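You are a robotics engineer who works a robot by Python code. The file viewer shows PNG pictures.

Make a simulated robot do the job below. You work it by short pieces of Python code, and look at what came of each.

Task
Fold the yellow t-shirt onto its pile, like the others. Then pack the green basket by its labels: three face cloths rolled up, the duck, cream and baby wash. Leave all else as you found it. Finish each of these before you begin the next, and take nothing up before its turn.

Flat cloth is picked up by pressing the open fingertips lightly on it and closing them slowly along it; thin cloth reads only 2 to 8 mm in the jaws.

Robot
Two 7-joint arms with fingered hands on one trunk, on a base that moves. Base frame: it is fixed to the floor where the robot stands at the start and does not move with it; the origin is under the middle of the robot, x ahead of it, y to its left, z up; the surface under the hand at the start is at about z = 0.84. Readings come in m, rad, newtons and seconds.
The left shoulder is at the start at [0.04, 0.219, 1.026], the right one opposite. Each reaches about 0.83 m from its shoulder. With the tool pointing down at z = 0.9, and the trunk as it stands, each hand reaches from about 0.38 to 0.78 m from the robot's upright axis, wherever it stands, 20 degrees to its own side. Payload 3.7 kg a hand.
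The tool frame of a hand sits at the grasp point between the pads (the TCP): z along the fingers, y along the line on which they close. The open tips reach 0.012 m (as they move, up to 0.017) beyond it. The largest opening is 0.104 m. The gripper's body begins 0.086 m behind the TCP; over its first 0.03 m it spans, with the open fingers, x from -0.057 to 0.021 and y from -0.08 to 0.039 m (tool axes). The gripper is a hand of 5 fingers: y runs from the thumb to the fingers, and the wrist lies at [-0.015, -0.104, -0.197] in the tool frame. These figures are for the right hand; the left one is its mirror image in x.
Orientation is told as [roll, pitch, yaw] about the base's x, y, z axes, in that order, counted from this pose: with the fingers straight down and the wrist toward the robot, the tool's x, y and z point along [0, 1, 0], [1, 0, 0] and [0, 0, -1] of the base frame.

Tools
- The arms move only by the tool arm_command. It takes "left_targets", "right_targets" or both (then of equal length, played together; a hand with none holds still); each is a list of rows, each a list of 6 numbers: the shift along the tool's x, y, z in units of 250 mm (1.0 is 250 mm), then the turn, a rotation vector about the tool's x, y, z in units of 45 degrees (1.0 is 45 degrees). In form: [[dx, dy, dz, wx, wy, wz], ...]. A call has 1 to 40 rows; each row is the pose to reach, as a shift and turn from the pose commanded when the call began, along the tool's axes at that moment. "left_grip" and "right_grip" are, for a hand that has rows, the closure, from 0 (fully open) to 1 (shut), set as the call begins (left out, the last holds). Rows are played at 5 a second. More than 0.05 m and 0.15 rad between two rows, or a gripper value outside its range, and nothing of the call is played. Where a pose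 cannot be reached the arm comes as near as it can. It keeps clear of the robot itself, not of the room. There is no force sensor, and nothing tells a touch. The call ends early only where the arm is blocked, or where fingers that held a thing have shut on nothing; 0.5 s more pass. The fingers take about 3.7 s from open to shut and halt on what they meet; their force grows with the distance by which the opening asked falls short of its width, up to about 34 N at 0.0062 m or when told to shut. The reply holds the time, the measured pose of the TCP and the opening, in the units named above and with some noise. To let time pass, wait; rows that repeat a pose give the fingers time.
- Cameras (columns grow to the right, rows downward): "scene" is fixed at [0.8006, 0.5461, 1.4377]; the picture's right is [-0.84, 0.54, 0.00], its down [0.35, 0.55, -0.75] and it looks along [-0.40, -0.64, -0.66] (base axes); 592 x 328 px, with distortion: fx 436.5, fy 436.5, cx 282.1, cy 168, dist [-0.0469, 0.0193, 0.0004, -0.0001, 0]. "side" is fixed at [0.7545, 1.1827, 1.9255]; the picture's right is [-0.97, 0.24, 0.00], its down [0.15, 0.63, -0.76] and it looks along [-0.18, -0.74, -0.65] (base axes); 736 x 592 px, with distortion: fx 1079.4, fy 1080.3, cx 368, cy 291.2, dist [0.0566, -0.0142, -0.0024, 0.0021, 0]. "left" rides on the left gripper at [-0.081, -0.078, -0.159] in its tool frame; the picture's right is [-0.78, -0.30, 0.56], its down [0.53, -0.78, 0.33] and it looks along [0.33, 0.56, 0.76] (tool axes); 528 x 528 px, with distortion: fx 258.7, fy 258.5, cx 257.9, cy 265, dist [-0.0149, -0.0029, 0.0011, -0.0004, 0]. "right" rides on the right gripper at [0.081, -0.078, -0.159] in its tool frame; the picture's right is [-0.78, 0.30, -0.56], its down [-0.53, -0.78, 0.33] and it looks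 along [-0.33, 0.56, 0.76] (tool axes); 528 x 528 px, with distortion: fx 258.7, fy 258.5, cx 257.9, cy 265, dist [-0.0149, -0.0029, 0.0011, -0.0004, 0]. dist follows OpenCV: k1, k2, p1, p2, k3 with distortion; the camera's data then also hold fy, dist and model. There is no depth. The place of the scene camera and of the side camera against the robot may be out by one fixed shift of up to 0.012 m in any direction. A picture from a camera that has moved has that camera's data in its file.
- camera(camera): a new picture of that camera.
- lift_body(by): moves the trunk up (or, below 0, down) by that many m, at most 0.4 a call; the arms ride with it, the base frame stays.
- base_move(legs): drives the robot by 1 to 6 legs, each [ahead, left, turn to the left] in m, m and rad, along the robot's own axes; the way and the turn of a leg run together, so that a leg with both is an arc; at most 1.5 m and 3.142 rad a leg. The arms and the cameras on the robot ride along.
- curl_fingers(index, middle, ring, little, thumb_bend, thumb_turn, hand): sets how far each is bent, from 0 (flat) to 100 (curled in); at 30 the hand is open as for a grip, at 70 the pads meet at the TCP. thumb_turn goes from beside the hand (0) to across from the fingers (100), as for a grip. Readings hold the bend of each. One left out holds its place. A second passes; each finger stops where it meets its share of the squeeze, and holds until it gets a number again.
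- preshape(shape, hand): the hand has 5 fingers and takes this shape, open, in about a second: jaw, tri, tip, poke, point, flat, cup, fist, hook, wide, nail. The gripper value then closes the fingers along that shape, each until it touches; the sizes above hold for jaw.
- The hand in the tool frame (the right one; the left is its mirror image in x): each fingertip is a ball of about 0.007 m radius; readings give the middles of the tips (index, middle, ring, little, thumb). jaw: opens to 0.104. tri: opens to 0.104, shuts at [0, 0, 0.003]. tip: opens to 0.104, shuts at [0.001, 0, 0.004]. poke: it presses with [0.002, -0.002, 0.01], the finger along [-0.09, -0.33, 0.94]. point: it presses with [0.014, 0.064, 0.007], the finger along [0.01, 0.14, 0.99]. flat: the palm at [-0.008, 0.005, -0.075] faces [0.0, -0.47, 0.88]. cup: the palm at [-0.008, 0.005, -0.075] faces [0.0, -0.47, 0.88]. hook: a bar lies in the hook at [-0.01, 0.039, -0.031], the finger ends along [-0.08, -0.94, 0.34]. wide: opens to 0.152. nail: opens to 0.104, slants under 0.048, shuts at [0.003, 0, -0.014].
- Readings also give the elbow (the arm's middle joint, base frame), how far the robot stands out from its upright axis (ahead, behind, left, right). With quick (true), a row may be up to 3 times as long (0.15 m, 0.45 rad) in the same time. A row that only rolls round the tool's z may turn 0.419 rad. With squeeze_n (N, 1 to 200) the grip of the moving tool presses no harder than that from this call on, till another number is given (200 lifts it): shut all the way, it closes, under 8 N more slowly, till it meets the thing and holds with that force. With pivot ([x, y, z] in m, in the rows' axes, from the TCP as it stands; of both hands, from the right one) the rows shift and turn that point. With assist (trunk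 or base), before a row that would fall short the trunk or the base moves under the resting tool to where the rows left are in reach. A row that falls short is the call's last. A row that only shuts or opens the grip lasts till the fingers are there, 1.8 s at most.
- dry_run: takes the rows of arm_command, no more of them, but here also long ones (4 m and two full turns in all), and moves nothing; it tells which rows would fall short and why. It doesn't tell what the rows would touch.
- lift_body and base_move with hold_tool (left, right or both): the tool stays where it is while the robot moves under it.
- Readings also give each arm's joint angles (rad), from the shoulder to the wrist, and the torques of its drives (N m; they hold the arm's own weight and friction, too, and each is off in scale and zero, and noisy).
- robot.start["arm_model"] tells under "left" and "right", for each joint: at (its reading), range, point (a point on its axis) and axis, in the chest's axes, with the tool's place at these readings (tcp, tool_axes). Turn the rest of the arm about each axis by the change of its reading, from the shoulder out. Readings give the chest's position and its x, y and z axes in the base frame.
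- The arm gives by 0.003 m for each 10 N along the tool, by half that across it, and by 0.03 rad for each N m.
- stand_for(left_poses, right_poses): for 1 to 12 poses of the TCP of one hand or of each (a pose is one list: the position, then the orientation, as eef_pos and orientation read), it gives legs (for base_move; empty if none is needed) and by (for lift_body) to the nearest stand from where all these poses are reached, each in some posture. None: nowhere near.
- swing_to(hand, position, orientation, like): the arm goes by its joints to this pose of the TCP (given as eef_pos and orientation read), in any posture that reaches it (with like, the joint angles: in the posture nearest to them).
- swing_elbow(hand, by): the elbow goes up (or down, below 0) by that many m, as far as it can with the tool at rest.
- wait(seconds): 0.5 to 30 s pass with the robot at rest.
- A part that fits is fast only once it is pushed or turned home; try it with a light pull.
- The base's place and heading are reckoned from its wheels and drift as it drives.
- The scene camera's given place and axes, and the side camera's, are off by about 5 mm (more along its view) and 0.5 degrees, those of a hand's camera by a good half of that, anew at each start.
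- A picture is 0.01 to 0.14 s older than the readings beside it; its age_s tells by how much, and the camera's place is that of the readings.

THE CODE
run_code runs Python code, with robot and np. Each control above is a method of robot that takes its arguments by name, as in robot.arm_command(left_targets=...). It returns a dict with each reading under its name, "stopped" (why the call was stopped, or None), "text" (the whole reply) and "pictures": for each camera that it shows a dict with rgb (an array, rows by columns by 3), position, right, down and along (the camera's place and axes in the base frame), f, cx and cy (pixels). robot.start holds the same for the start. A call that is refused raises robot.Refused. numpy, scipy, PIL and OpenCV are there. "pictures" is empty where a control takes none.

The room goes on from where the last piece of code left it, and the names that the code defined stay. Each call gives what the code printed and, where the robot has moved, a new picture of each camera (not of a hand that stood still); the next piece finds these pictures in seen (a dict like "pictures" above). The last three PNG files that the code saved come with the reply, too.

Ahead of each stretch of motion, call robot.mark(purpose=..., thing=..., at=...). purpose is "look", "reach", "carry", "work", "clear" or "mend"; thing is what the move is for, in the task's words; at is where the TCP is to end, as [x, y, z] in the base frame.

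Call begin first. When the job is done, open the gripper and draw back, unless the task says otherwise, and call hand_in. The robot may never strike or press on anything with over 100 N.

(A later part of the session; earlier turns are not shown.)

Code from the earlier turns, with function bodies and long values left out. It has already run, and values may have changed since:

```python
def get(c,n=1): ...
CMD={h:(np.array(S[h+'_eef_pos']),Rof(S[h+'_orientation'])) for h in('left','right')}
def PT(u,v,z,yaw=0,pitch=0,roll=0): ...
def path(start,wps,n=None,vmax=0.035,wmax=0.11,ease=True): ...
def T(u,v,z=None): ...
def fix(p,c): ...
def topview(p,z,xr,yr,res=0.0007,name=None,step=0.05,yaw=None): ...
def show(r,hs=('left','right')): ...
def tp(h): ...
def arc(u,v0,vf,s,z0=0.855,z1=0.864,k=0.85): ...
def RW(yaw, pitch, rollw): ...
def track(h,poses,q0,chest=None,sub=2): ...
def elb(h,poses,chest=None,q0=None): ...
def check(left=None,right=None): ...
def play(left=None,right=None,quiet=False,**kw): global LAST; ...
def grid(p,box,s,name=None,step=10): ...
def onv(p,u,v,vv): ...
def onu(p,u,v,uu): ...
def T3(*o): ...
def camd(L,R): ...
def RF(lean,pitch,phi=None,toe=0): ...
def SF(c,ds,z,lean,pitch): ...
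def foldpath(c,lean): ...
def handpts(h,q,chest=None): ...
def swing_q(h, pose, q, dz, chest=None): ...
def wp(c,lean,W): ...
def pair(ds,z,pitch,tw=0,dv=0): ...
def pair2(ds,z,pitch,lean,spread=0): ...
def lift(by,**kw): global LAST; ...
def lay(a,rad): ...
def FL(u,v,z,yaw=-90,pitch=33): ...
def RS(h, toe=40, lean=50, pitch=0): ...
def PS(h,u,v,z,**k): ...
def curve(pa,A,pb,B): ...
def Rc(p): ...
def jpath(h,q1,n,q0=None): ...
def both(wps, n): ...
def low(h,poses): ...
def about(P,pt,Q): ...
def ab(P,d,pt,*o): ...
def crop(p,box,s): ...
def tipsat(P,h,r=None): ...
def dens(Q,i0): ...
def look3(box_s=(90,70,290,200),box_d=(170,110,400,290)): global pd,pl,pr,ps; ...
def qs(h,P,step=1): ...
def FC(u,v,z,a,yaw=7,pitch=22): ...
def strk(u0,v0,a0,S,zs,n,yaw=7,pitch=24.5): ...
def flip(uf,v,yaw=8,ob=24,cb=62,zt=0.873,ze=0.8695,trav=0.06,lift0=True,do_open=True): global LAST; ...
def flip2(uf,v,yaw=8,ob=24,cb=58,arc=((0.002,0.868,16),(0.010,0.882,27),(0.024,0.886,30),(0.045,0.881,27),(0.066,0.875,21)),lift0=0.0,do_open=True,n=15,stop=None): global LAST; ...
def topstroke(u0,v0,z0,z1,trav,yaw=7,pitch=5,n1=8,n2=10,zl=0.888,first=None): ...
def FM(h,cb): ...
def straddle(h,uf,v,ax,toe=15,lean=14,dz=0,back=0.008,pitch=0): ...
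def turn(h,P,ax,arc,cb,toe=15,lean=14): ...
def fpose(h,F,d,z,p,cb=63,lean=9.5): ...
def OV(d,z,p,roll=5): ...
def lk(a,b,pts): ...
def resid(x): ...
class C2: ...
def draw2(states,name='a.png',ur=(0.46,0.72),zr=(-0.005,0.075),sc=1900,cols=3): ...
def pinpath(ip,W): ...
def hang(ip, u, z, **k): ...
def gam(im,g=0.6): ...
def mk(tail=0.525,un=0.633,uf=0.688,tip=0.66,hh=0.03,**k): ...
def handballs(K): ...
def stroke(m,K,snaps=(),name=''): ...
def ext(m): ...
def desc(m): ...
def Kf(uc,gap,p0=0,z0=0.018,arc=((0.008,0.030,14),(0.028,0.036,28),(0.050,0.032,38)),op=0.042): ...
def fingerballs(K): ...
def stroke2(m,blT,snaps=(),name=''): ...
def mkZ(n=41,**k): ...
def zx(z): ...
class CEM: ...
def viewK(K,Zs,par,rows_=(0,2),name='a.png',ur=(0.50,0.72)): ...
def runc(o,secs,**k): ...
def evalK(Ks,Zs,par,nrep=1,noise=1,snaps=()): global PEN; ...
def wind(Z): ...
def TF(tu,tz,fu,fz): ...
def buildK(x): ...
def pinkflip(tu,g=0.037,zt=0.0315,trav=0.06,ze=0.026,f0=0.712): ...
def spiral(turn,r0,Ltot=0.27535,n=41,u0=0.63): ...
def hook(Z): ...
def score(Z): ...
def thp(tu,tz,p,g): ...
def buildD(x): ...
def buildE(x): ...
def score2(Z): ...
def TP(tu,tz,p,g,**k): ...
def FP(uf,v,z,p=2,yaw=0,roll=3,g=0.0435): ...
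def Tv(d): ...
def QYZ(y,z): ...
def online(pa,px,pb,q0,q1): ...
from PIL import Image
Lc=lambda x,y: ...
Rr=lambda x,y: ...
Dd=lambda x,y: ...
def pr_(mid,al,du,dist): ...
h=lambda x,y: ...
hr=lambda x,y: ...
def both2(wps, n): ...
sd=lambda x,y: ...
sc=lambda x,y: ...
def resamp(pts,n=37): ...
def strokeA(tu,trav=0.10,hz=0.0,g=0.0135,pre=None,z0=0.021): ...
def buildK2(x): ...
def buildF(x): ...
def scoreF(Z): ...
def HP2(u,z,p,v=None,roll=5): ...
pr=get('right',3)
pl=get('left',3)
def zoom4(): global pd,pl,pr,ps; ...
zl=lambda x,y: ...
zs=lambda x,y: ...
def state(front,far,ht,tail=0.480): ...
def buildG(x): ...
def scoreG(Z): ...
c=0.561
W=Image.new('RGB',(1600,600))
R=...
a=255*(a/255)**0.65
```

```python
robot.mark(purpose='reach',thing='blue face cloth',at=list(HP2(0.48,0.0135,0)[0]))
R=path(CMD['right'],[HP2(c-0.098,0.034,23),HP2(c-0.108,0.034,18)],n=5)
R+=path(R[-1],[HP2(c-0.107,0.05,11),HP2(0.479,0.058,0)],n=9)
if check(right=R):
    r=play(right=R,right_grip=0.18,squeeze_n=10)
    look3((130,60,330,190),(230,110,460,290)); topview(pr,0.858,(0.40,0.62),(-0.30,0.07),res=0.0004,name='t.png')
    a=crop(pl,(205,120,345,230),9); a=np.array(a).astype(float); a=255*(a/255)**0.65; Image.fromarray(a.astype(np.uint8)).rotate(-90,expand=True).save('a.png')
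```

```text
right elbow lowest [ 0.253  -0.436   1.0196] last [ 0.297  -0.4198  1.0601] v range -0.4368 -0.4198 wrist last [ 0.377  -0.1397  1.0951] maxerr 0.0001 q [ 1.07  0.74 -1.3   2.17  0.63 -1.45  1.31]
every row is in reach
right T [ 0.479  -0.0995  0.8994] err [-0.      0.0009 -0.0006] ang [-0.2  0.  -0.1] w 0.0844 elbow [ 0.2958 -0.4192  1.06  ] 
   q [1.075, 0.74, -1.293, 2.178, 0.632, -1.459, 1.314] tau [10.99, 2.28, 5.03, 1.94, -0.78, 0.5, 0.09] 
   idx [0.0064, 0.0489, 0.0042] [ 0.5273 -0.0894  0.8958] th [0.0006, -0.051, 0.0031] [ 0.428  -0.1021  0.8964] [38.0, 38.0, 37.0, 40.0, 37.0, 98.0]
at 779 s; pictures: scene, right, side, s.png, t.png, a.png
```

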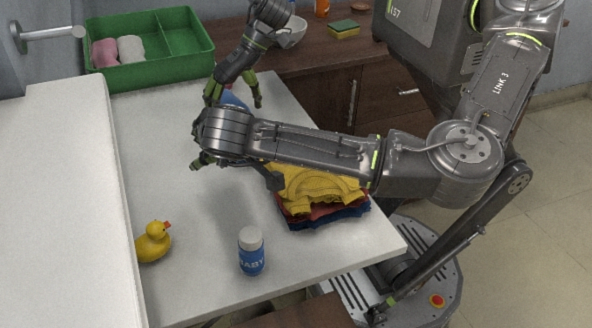

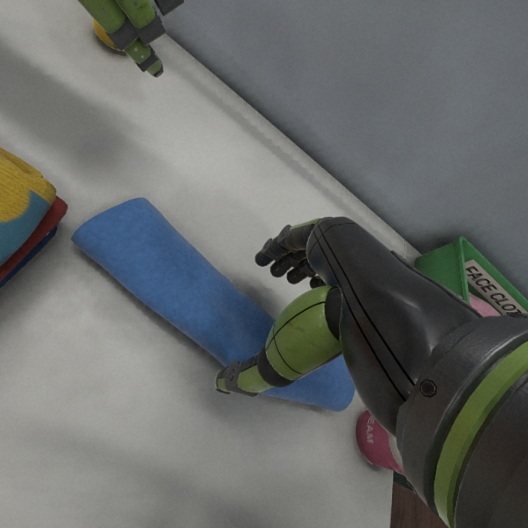

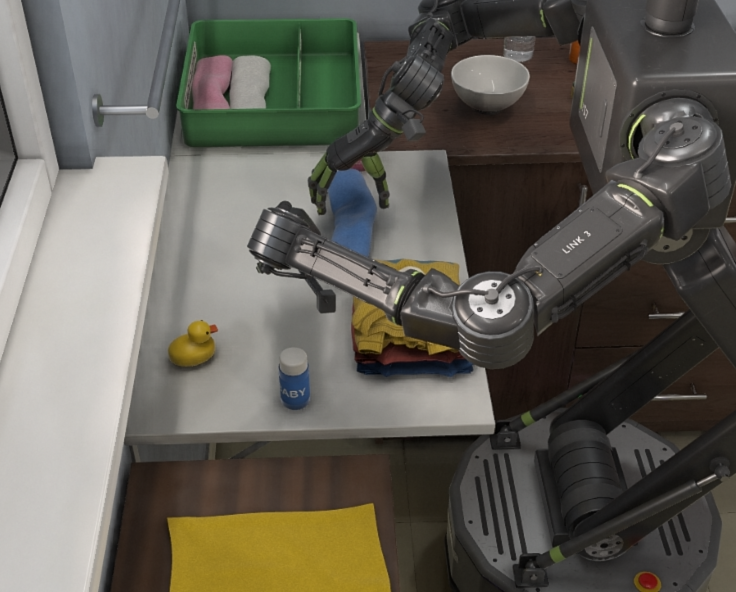

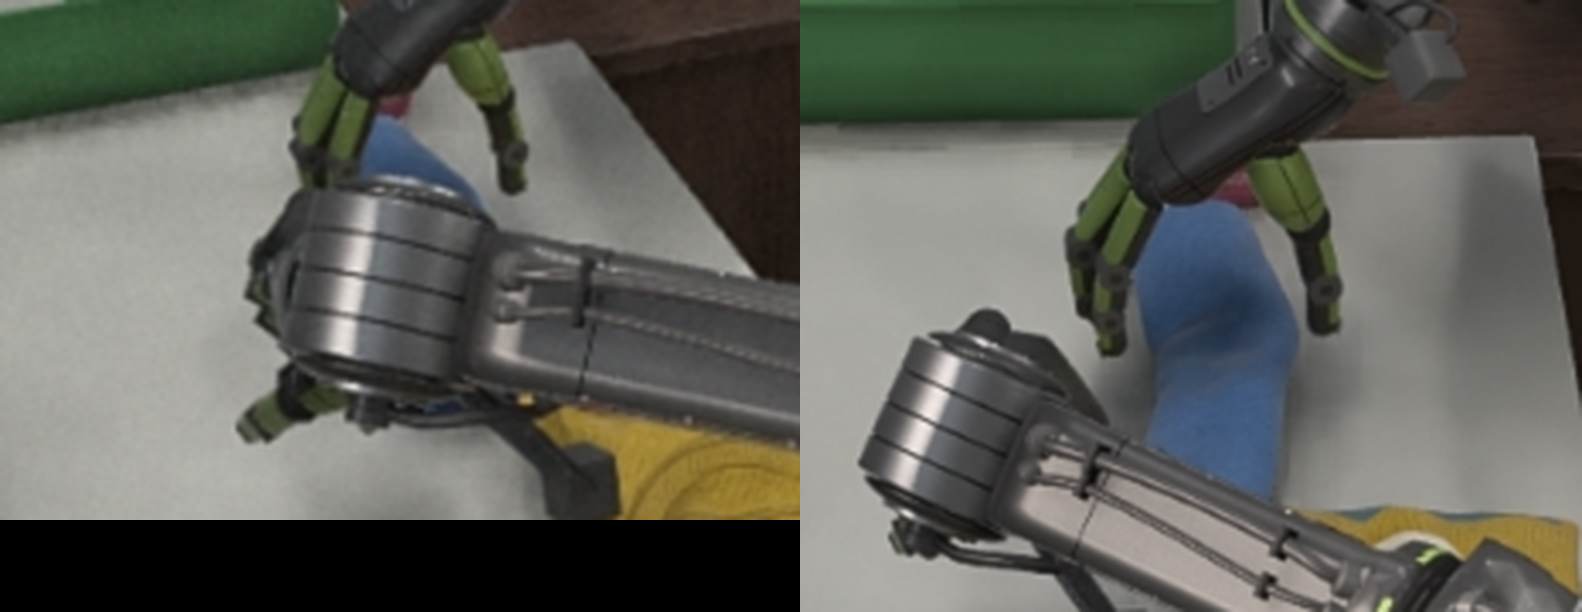

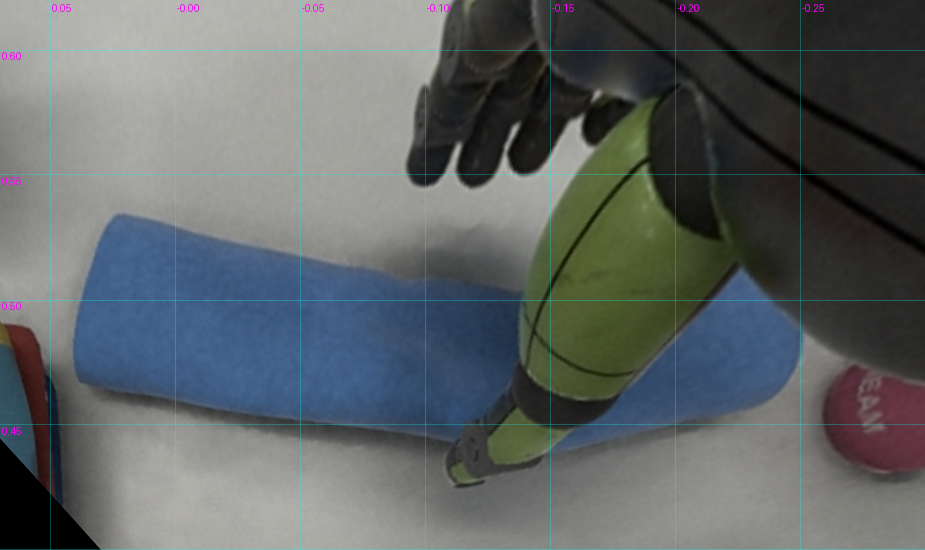

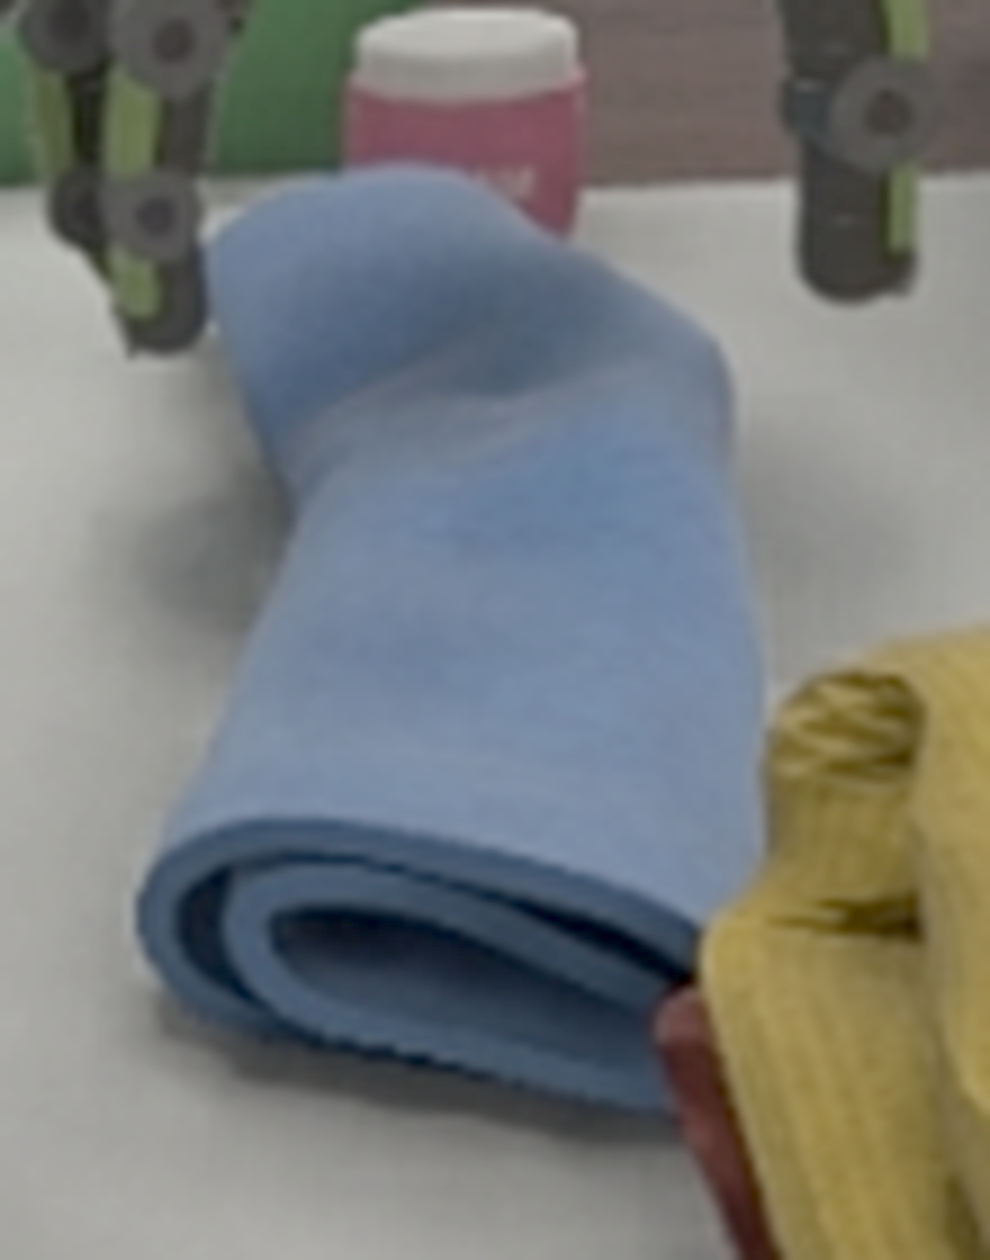

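```python
pd=get('side',3); ps=get('scene',3)
a=crop(pd,(170,10,380,155),7); a=np.array(a).astype(float); a=255*(a/255)**0.75; Image.fromarray(a.astype(np.uint8)).save('a.png')
topview(pd,0.865,(0.43,0.80),(-0.74,-0.33),res=0.0005,name='t.png')
```

```text
at 779 s; pictures: a.png, t.png
```

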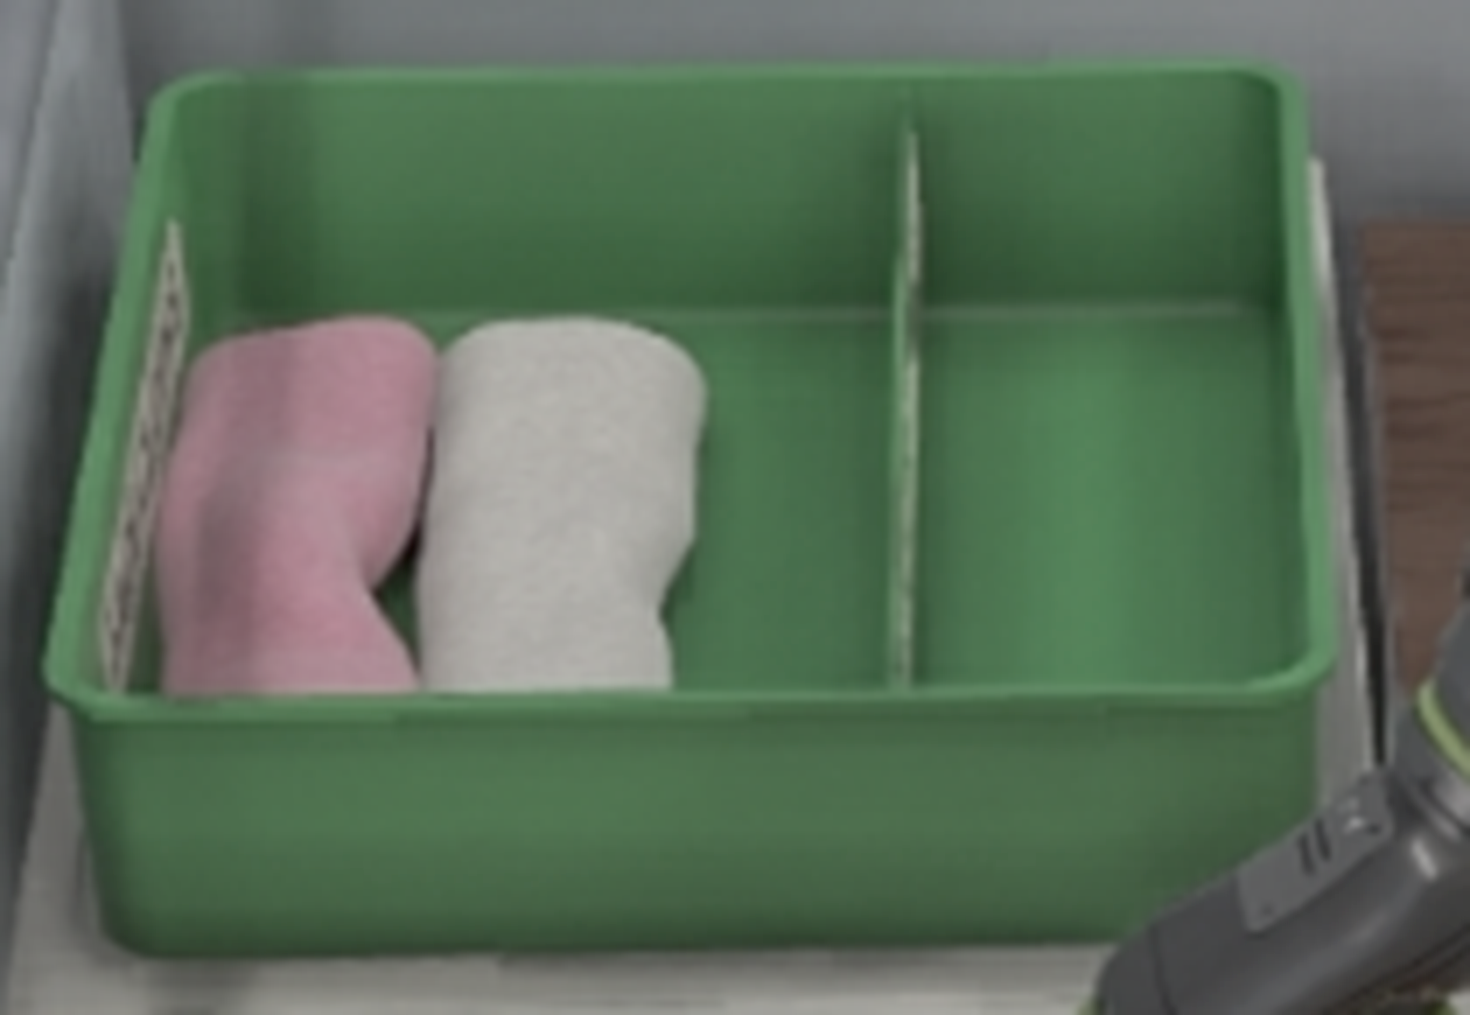

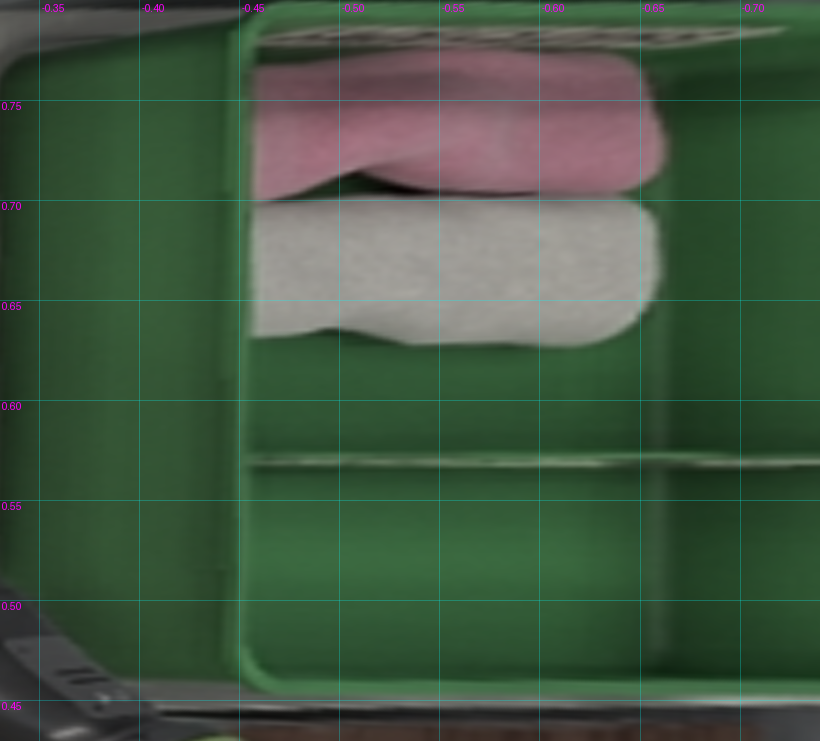

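```python
G=HP2(0.478,0.0132,0,v=-0.103)
robot.mark(purpose='reach',thing='blue face cloth',at=list(G[0]))
r=play(right=path(CMD['right'],[G],n=5),squeeze_n=10)
G2=HP2(0.484,0.0132,0,v=-0.103)
R=path(G,[G2],n=10)
r=play(right=R,right_grip=0.74,squeeze_n=10)
r=robot.curl_fingers(hand='right',index=64.5,middle=64,thumb_bend=64.5); LAST=r; show(r,['right']); print(r['right_fingertips'])
look3((130,60,330,190),(230,110,460,290))
a=crop(pl,(205,120,345,230),9); a=np.array(a).astype(float); a=255*(a/255)**0.65; Image.fromarray(a.astype(np.uint8)).rotate(-90,expand=True).save('a.png')
```

```text
right T [ 0.4783 -0.1015  0.8557] err [0.0003 0.0015 0.0005] ang [-0.2 -0.1 -0. ] w 0.0844 elbow [ 0.286  -0.4203  1.044 ] 
   q [1.004, 0.747, -1.361, 2.129, 0.518, -1.363, 1.335] tau [9.63, 2.9, 3.9, 2.04, -0.48, 0.2, 0.08] 
   idx [0.0064, 0.0489, 0.0042] [ 0.5267 -0.0914  0.8522] th [0.0006, -0.051, 0.0031] [ 0.4274 -0.1042  0.8525] [38.0, 38.0, 37.0, 40.0, 37.0, 98.0]
right T [ 0.484  -0.1019  0.8554] err [0.     0.0011 0.0002] ang [-0.2  0.  -0.1] w 0.0207 elbow [ 0.2877 -0.4187  1.045 ] 
   q [1.009, 0.74, -1.358, 2.108, 0.531, -1.354, 1.325] tau [10.92, 1.89, 4.73, 1.97, -0.63, 0.37, 0.06] 
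   idx [0.0064, 0.0157, 0.0041] [ 0.4992 -0.0942  0.8519] th [-0.0001, -0.0189, 0.0029] [ 0.4652 -0.1031  0.8525] [64.0, 62.0, 66.0, 67.0, 62.0, 100.0]
right T [ 0.4837 -0.1017  0.8553] err [-0.0003  0.0013  0.0001] ang [-0.2  0.   0. ] w 0.0189 elbow [ 0.2877 -0.4187  1.045 ] 
   q [1.009, 0.74, -1.358, 2.108, 0.529, -1.356, 1.325] tau [10.29, 2.36, 4.65, 1.78, -0.64, 0.37, 0.06] 
   idx [0.0064, 0.0157, 0.0041] [ 0.4989 -0.0939  0.8518] th [0.0, -0.0177, 0.0033] [ 0.466  -0.1027  0.852 ] [64.0, 64.0, 67.0, 67.0, 63.0, 100.0]
[[0.0064, 0.0157, 0.0041], [-0.0108, 0.0153, 0.0043], [-0.0277, 0.0118, 0.0], [-0.0418, 0.0132, -0.0124], [0.0, -0.0177, 0.0033]]
at 785 s; pictures: scene, right, side, h.png, s.png, a.png
```

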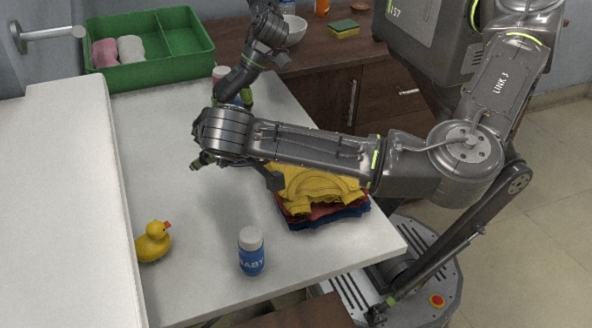

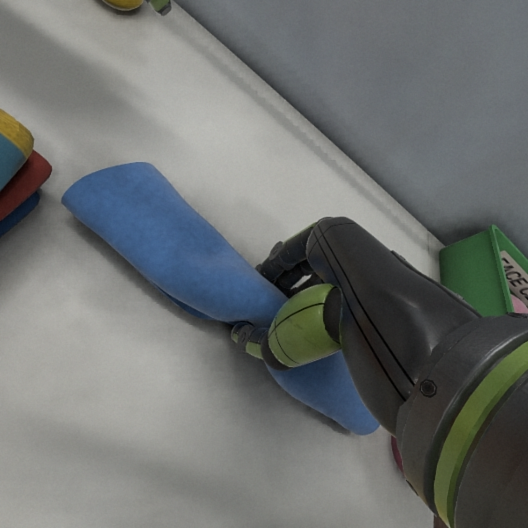

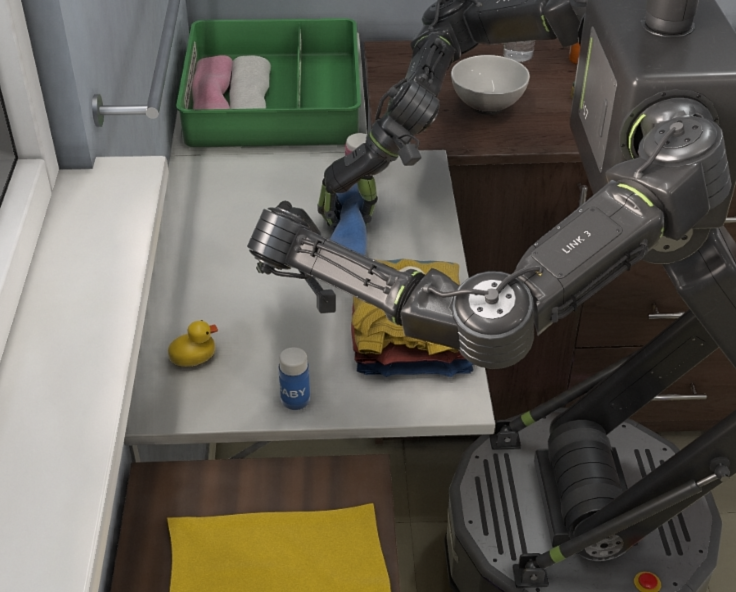

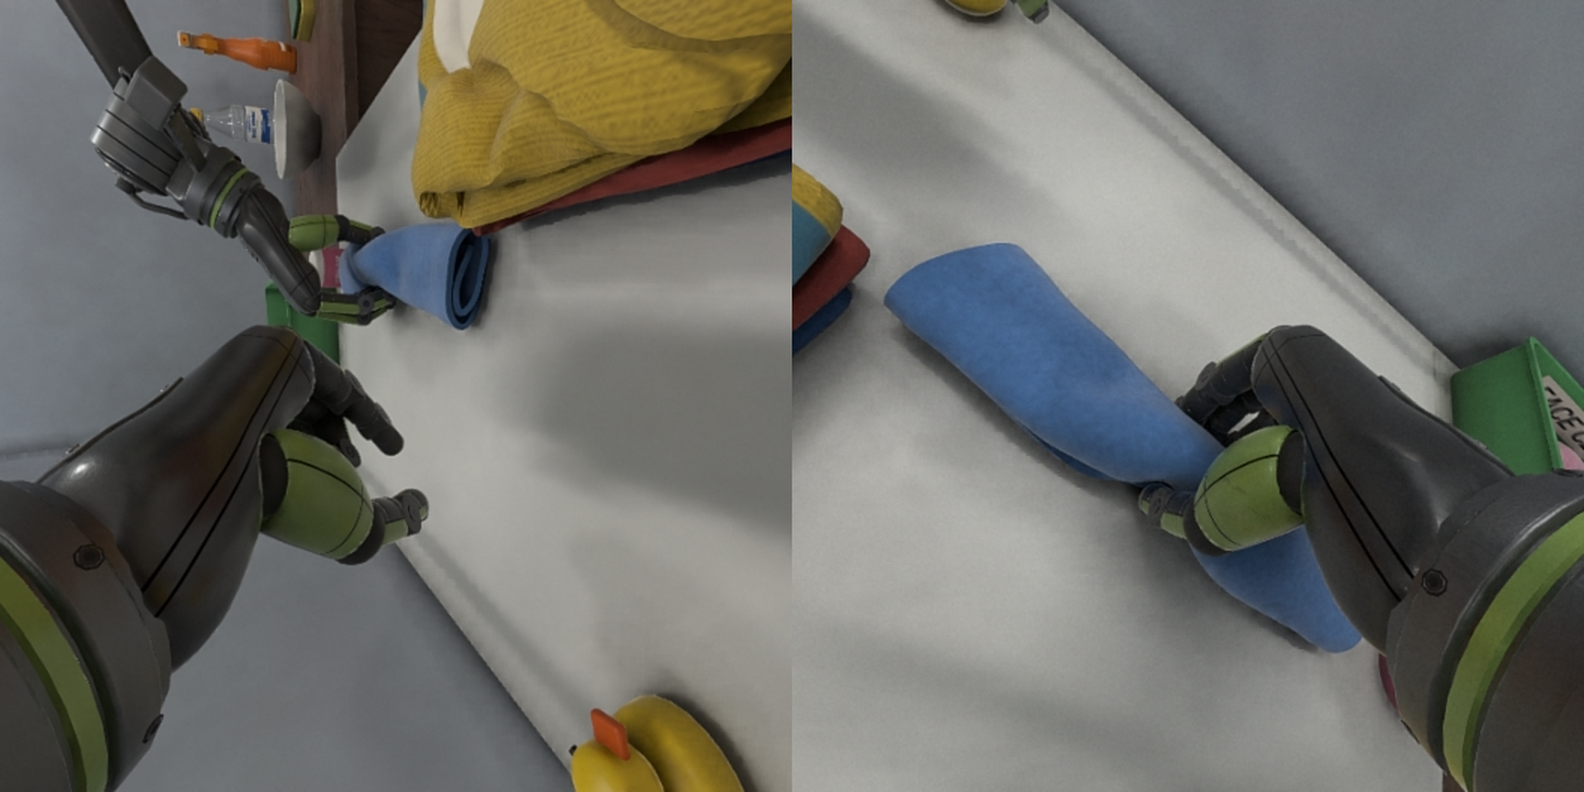

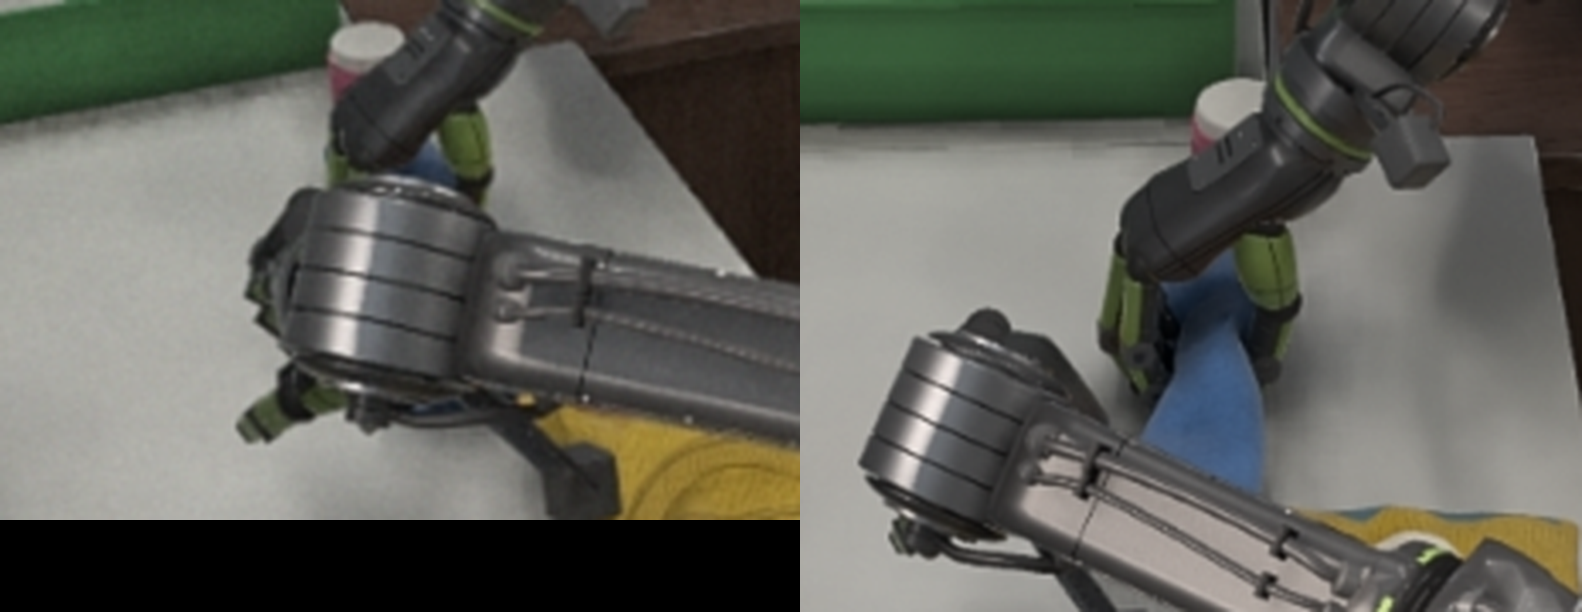

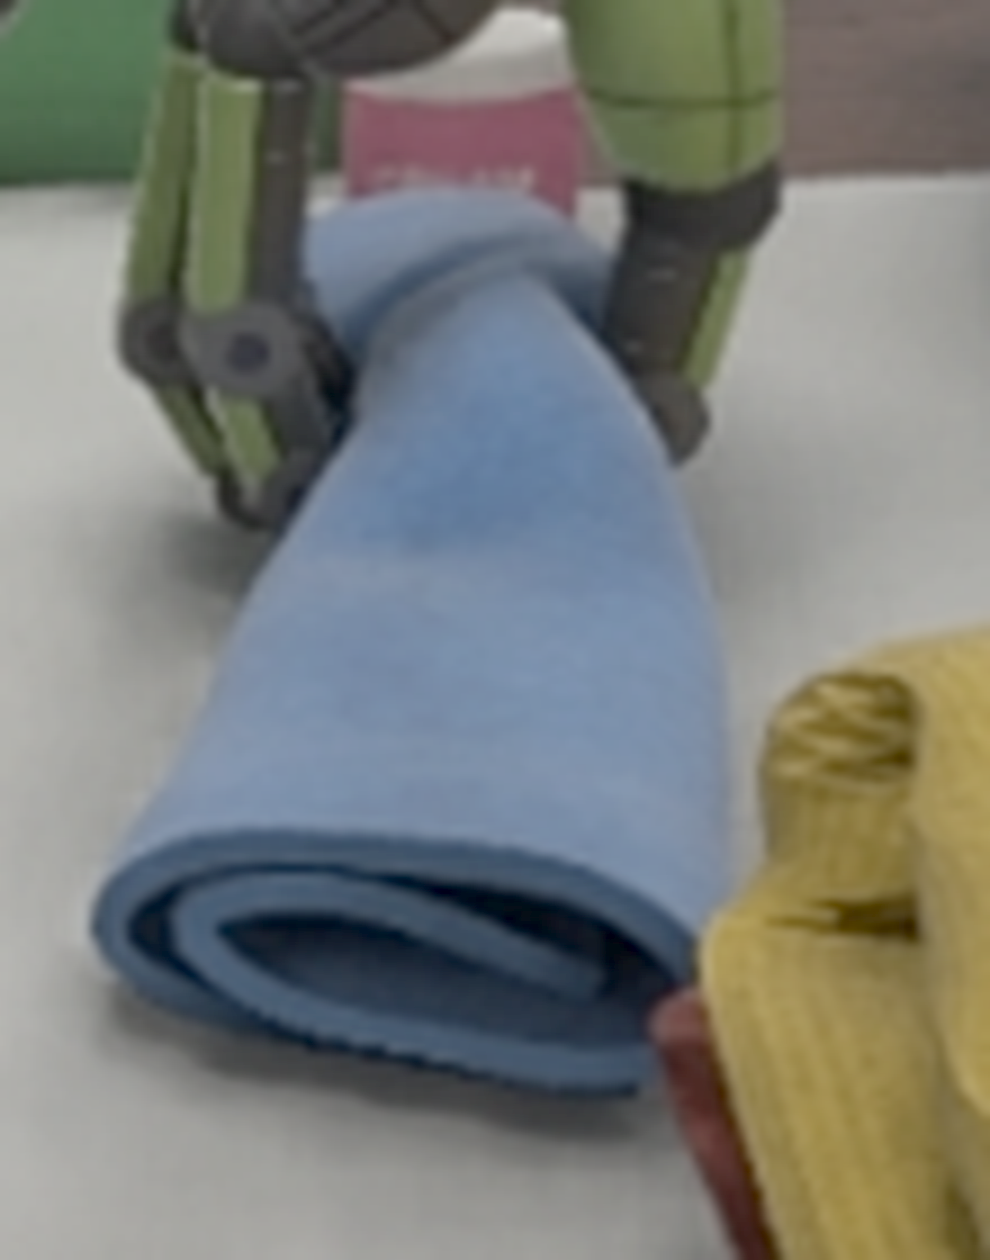

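```python
r=robot.curl_fingers(hand='right',index=65.5,middle=65.5,ring=63,little=61,thumb_bend=65.5); LAST=r; print(r['right_fingertips'])
robot.mark(purpose='carry',thing='blue face cloth',at=list(T(0.603,-0.53,0.895)))
R=path(CMD['right'],[PT(0.497,-0.104,0.885,4,0,2),PT(0.545,-0.125,0.965,5,-2,-2),PT(0.585,-0.20,1.04,6,-3,-5)],n=14)
if check(right=R):
    r=play(right=R)
    look3((90,0,290,130),(200,40,430,220))
```

```text
[[0.0064, 0.0153, 0.0045], [-0.0105, 0.0133, 0.003], [-0.028, 0.0176, -0.0006], [-0.0431, 0.0207, -0.0117], [0.0008, -0.0185, 0.0044]]
right elbow lowest [ 0.2953 -0.4164  1.0502] last [ 0.3188 -0.4255  1.1489] v range -0.4255 -0.4029 wrist last [ 0.4913 -0.2075  1.243 ] maxerr 0.0000 q [ 1.44  0.76 -1.16  1.76  1.04 -1.55  0.76]
every row is in reach
right T [ 0.585  -0.1994  1.0401] err [0.     0.0006 0.0001] ang [ 0.2 -0.2 -0.2] w 0.0166 elbow [ 0.3173 -0.4252  1.1461] 
   q [1.428, 0.761, -1.14, 1.768, 1.031, -1.559, 0.761] tau [13.67, 0.59, 5.61, -0.18, -0.65, 0.66, -0.01] 
   idx [0.0064, 0.0153, 0.0045] [ 0.5994 -0.1919  1.0343] th [0.0007, -0.0164, 0.0038] [ 0.5685 -0.2007  1.0371] [64.0, 63.0, 63.0, 61.0, 64.0, 100.0]
at 791 s; pictures: scene, right, side, h.png, s.png
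```

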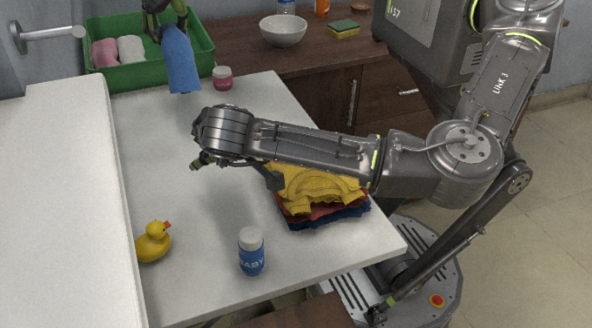

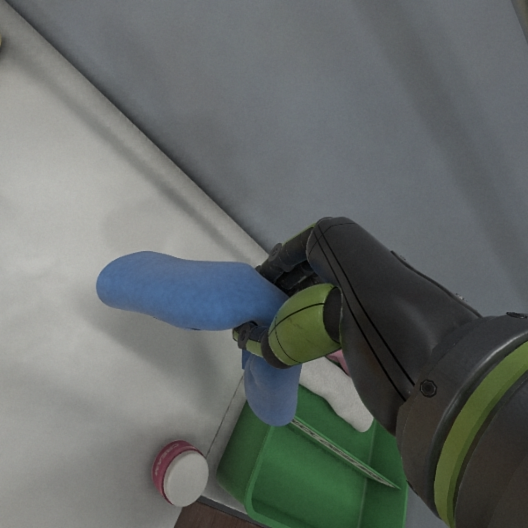

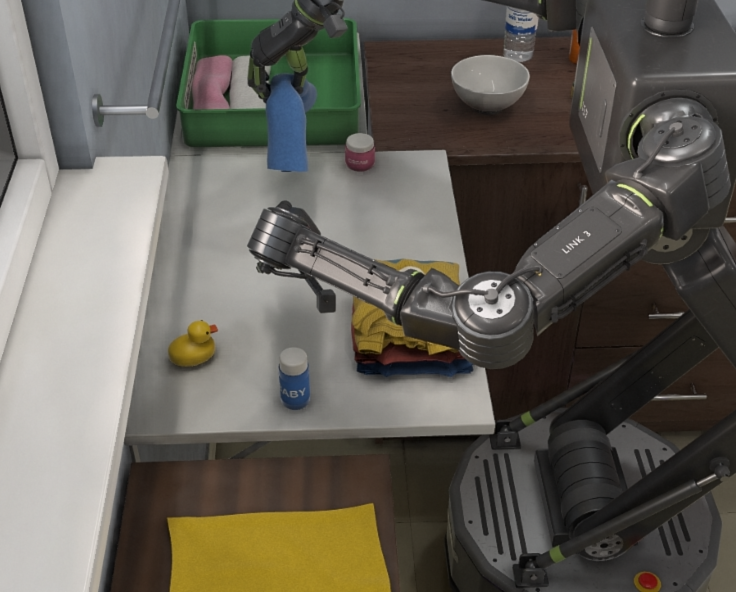

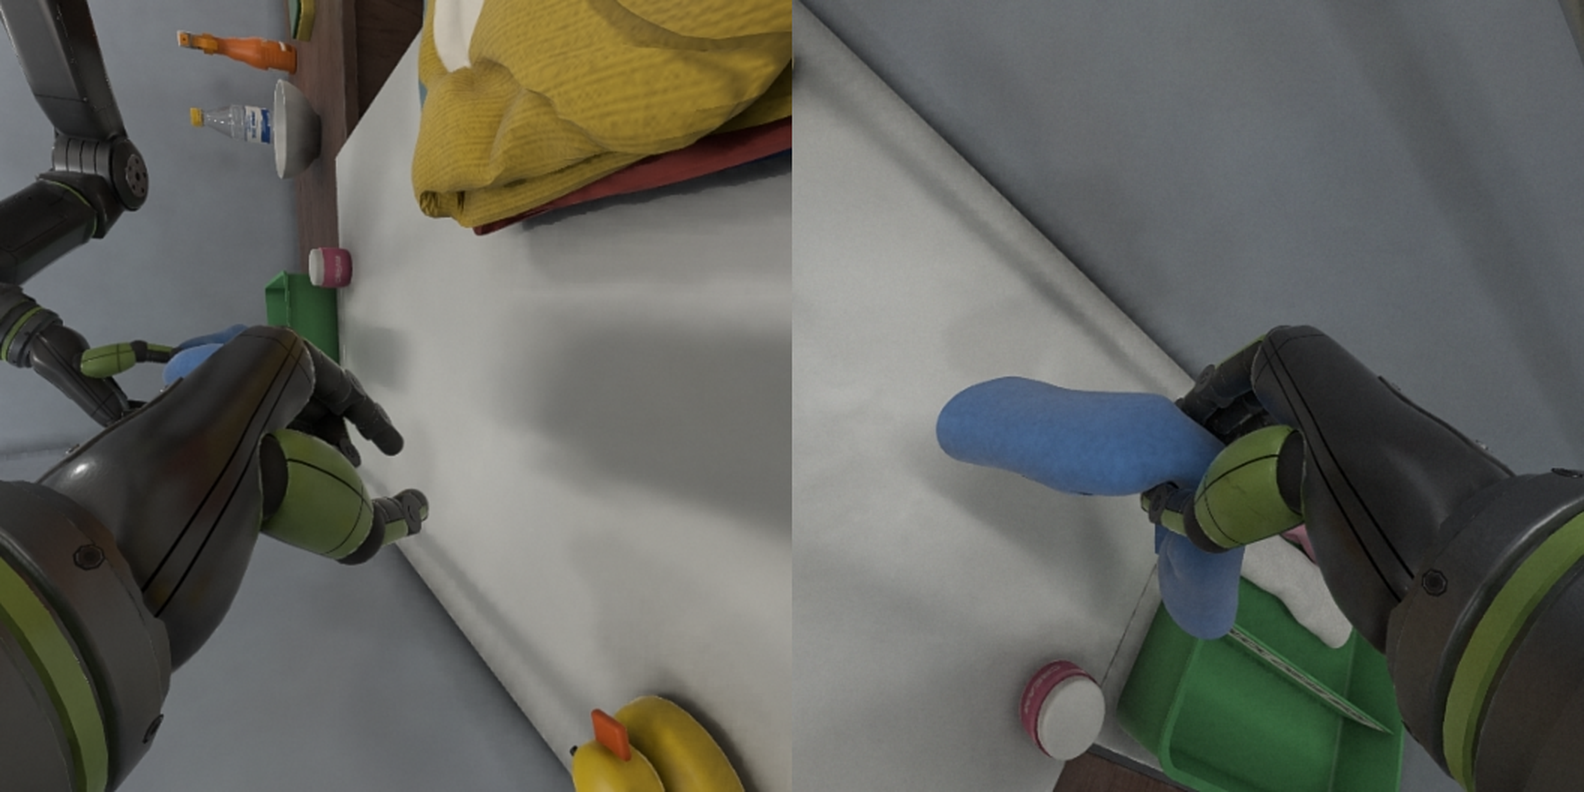

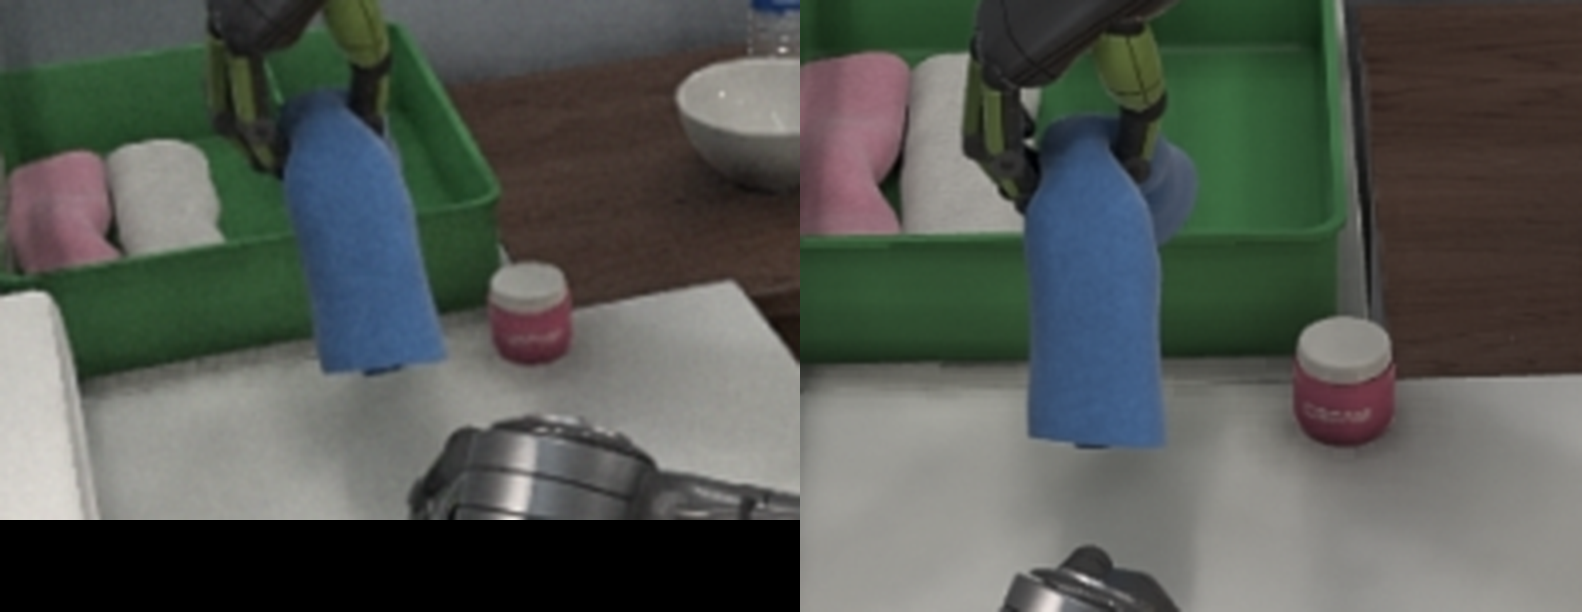

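```python
sd=lambda x,y:(200+(x-800)/3.4,40+y/3.4); sc=lambda x,y:(90+x/4,y/4)
print('left end, wall corner',T3((pd,*sd(1030,437)),(ps,*sc(322,370))),'robot corner',T3((pd,*sd(1165,444)),(ps,*sc(444,357))))
print('left end w/ right cam',T3((pd,*sd(1100,440)),(pr,*hr(950,400))))
print('right end', T3((pd,*sd(1197,190)),(pr,*hr(1205,636))), T3((pd,*sd(1180,225)),(pr,*hr(1175,622))),T3((pd,*sd(1170,150)),(pr,*hr(1235,615))))
W=Image.new('RGB',(1600,900)); W.paste(crop(pr,(210,320,330,455),6.6),(0,0)); W.paste(crop(pl,(80,195,200,330),6.6),(800,0))
a=np.array(W).astype(float); a=255*(a/255)**0.7; Image.fromarray(a.astype(np.uint8)).save('a.png')
```

```text
left end, wall corner (array([ 0.6124, -0.1272,  0.952 ]), [0.0009, 0.0009]) robot corner (array([ 0.549 , -0.1193,  0.9514]), [0.0005, 0.0005])
left end w/ right cam (array([ 0.5738, -0.101 ,  0.9646]), [0.0046, 0.0046])
right end (array([ 0.5355, -0.3163,  0.9709]), [0.003, 0.003]) (array([ 0.5396, -0.2993,  0.9594]), [0.002, 0.002]) (array([ 0.5487, -0.3035,  1.0026]), [0.0042, 0.0042])
at 791 s; pictures: a.png
```

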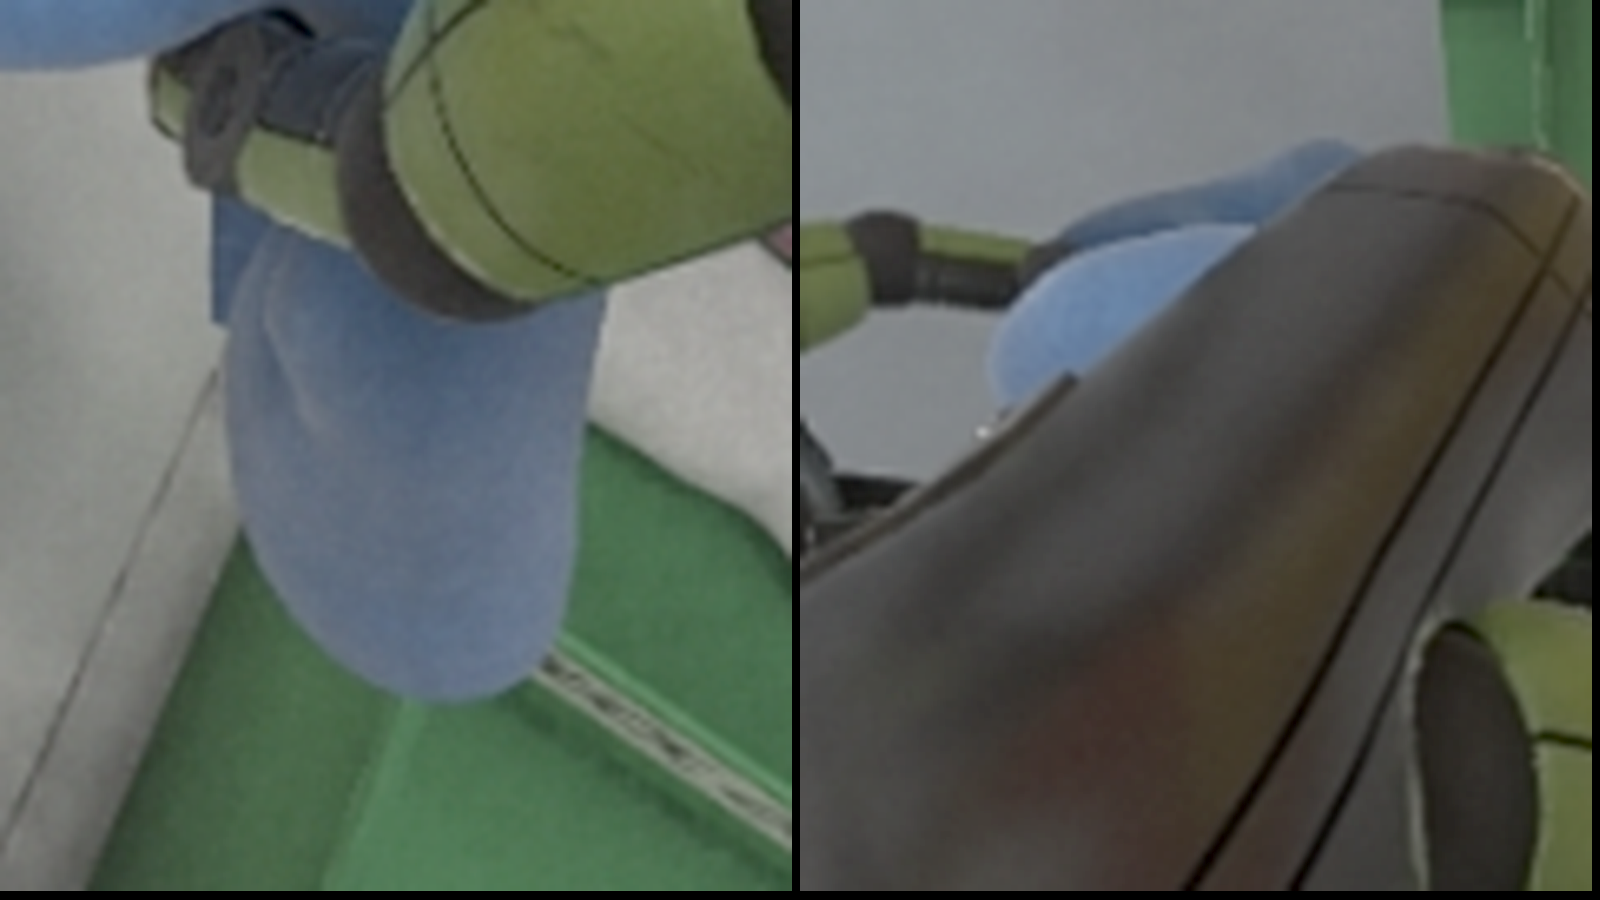

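```python
R=path(CMD['right'],[PT(0.606,-0.32,1.062,10,-1,-12),PT(0.618,-0.44,1.055,13,1,-18),PT(0.621,-0.472,1.02,14,2,-20)],n=14)
if check(right=R):
    r=play(right=R)
    look3((70,0,270,130),(160,0,390,180))
```

```text
right elbow lowest [ 0.2192 -0.5048  1.1457] last [ 0.2192 -0.5048  1.1457] v range -0.5048 -0.432 wrist last [ 0.5003 -0.4471  1.2067] maxerr 0.0000 q [ 1.33  1.16 -1.11  1.46  1.11 -1.11 -0.04]
every row is in reach
right T [ 0.6207 -0.4702  1.0205] err [-0.0003  0.0018  0.0005] ang [-0.1 -0.1 -0.3] w 0.0163 elbow [ 0.216  -0.5045  1.149 ] 
   q [1.347, 1.166, -1.138, 1.475, 1.115, -1.107, -0.026] tau [12.16, 2.77, 6.62, 0.24, -0.32, 0.77, 0.02] 
   idx [0.0064, 0.0153, 0.0045] [ 0.6348 -0.4622  1.0146] th [0.0007, -0.0164, 0.0038] [ 0.6051 -0.4747  1.0161] [64.0, 63.0, 63.0, 61.0, 64.0, 100.0]
at 796 s; pictures: scene, right, side, h.png, s.png
```

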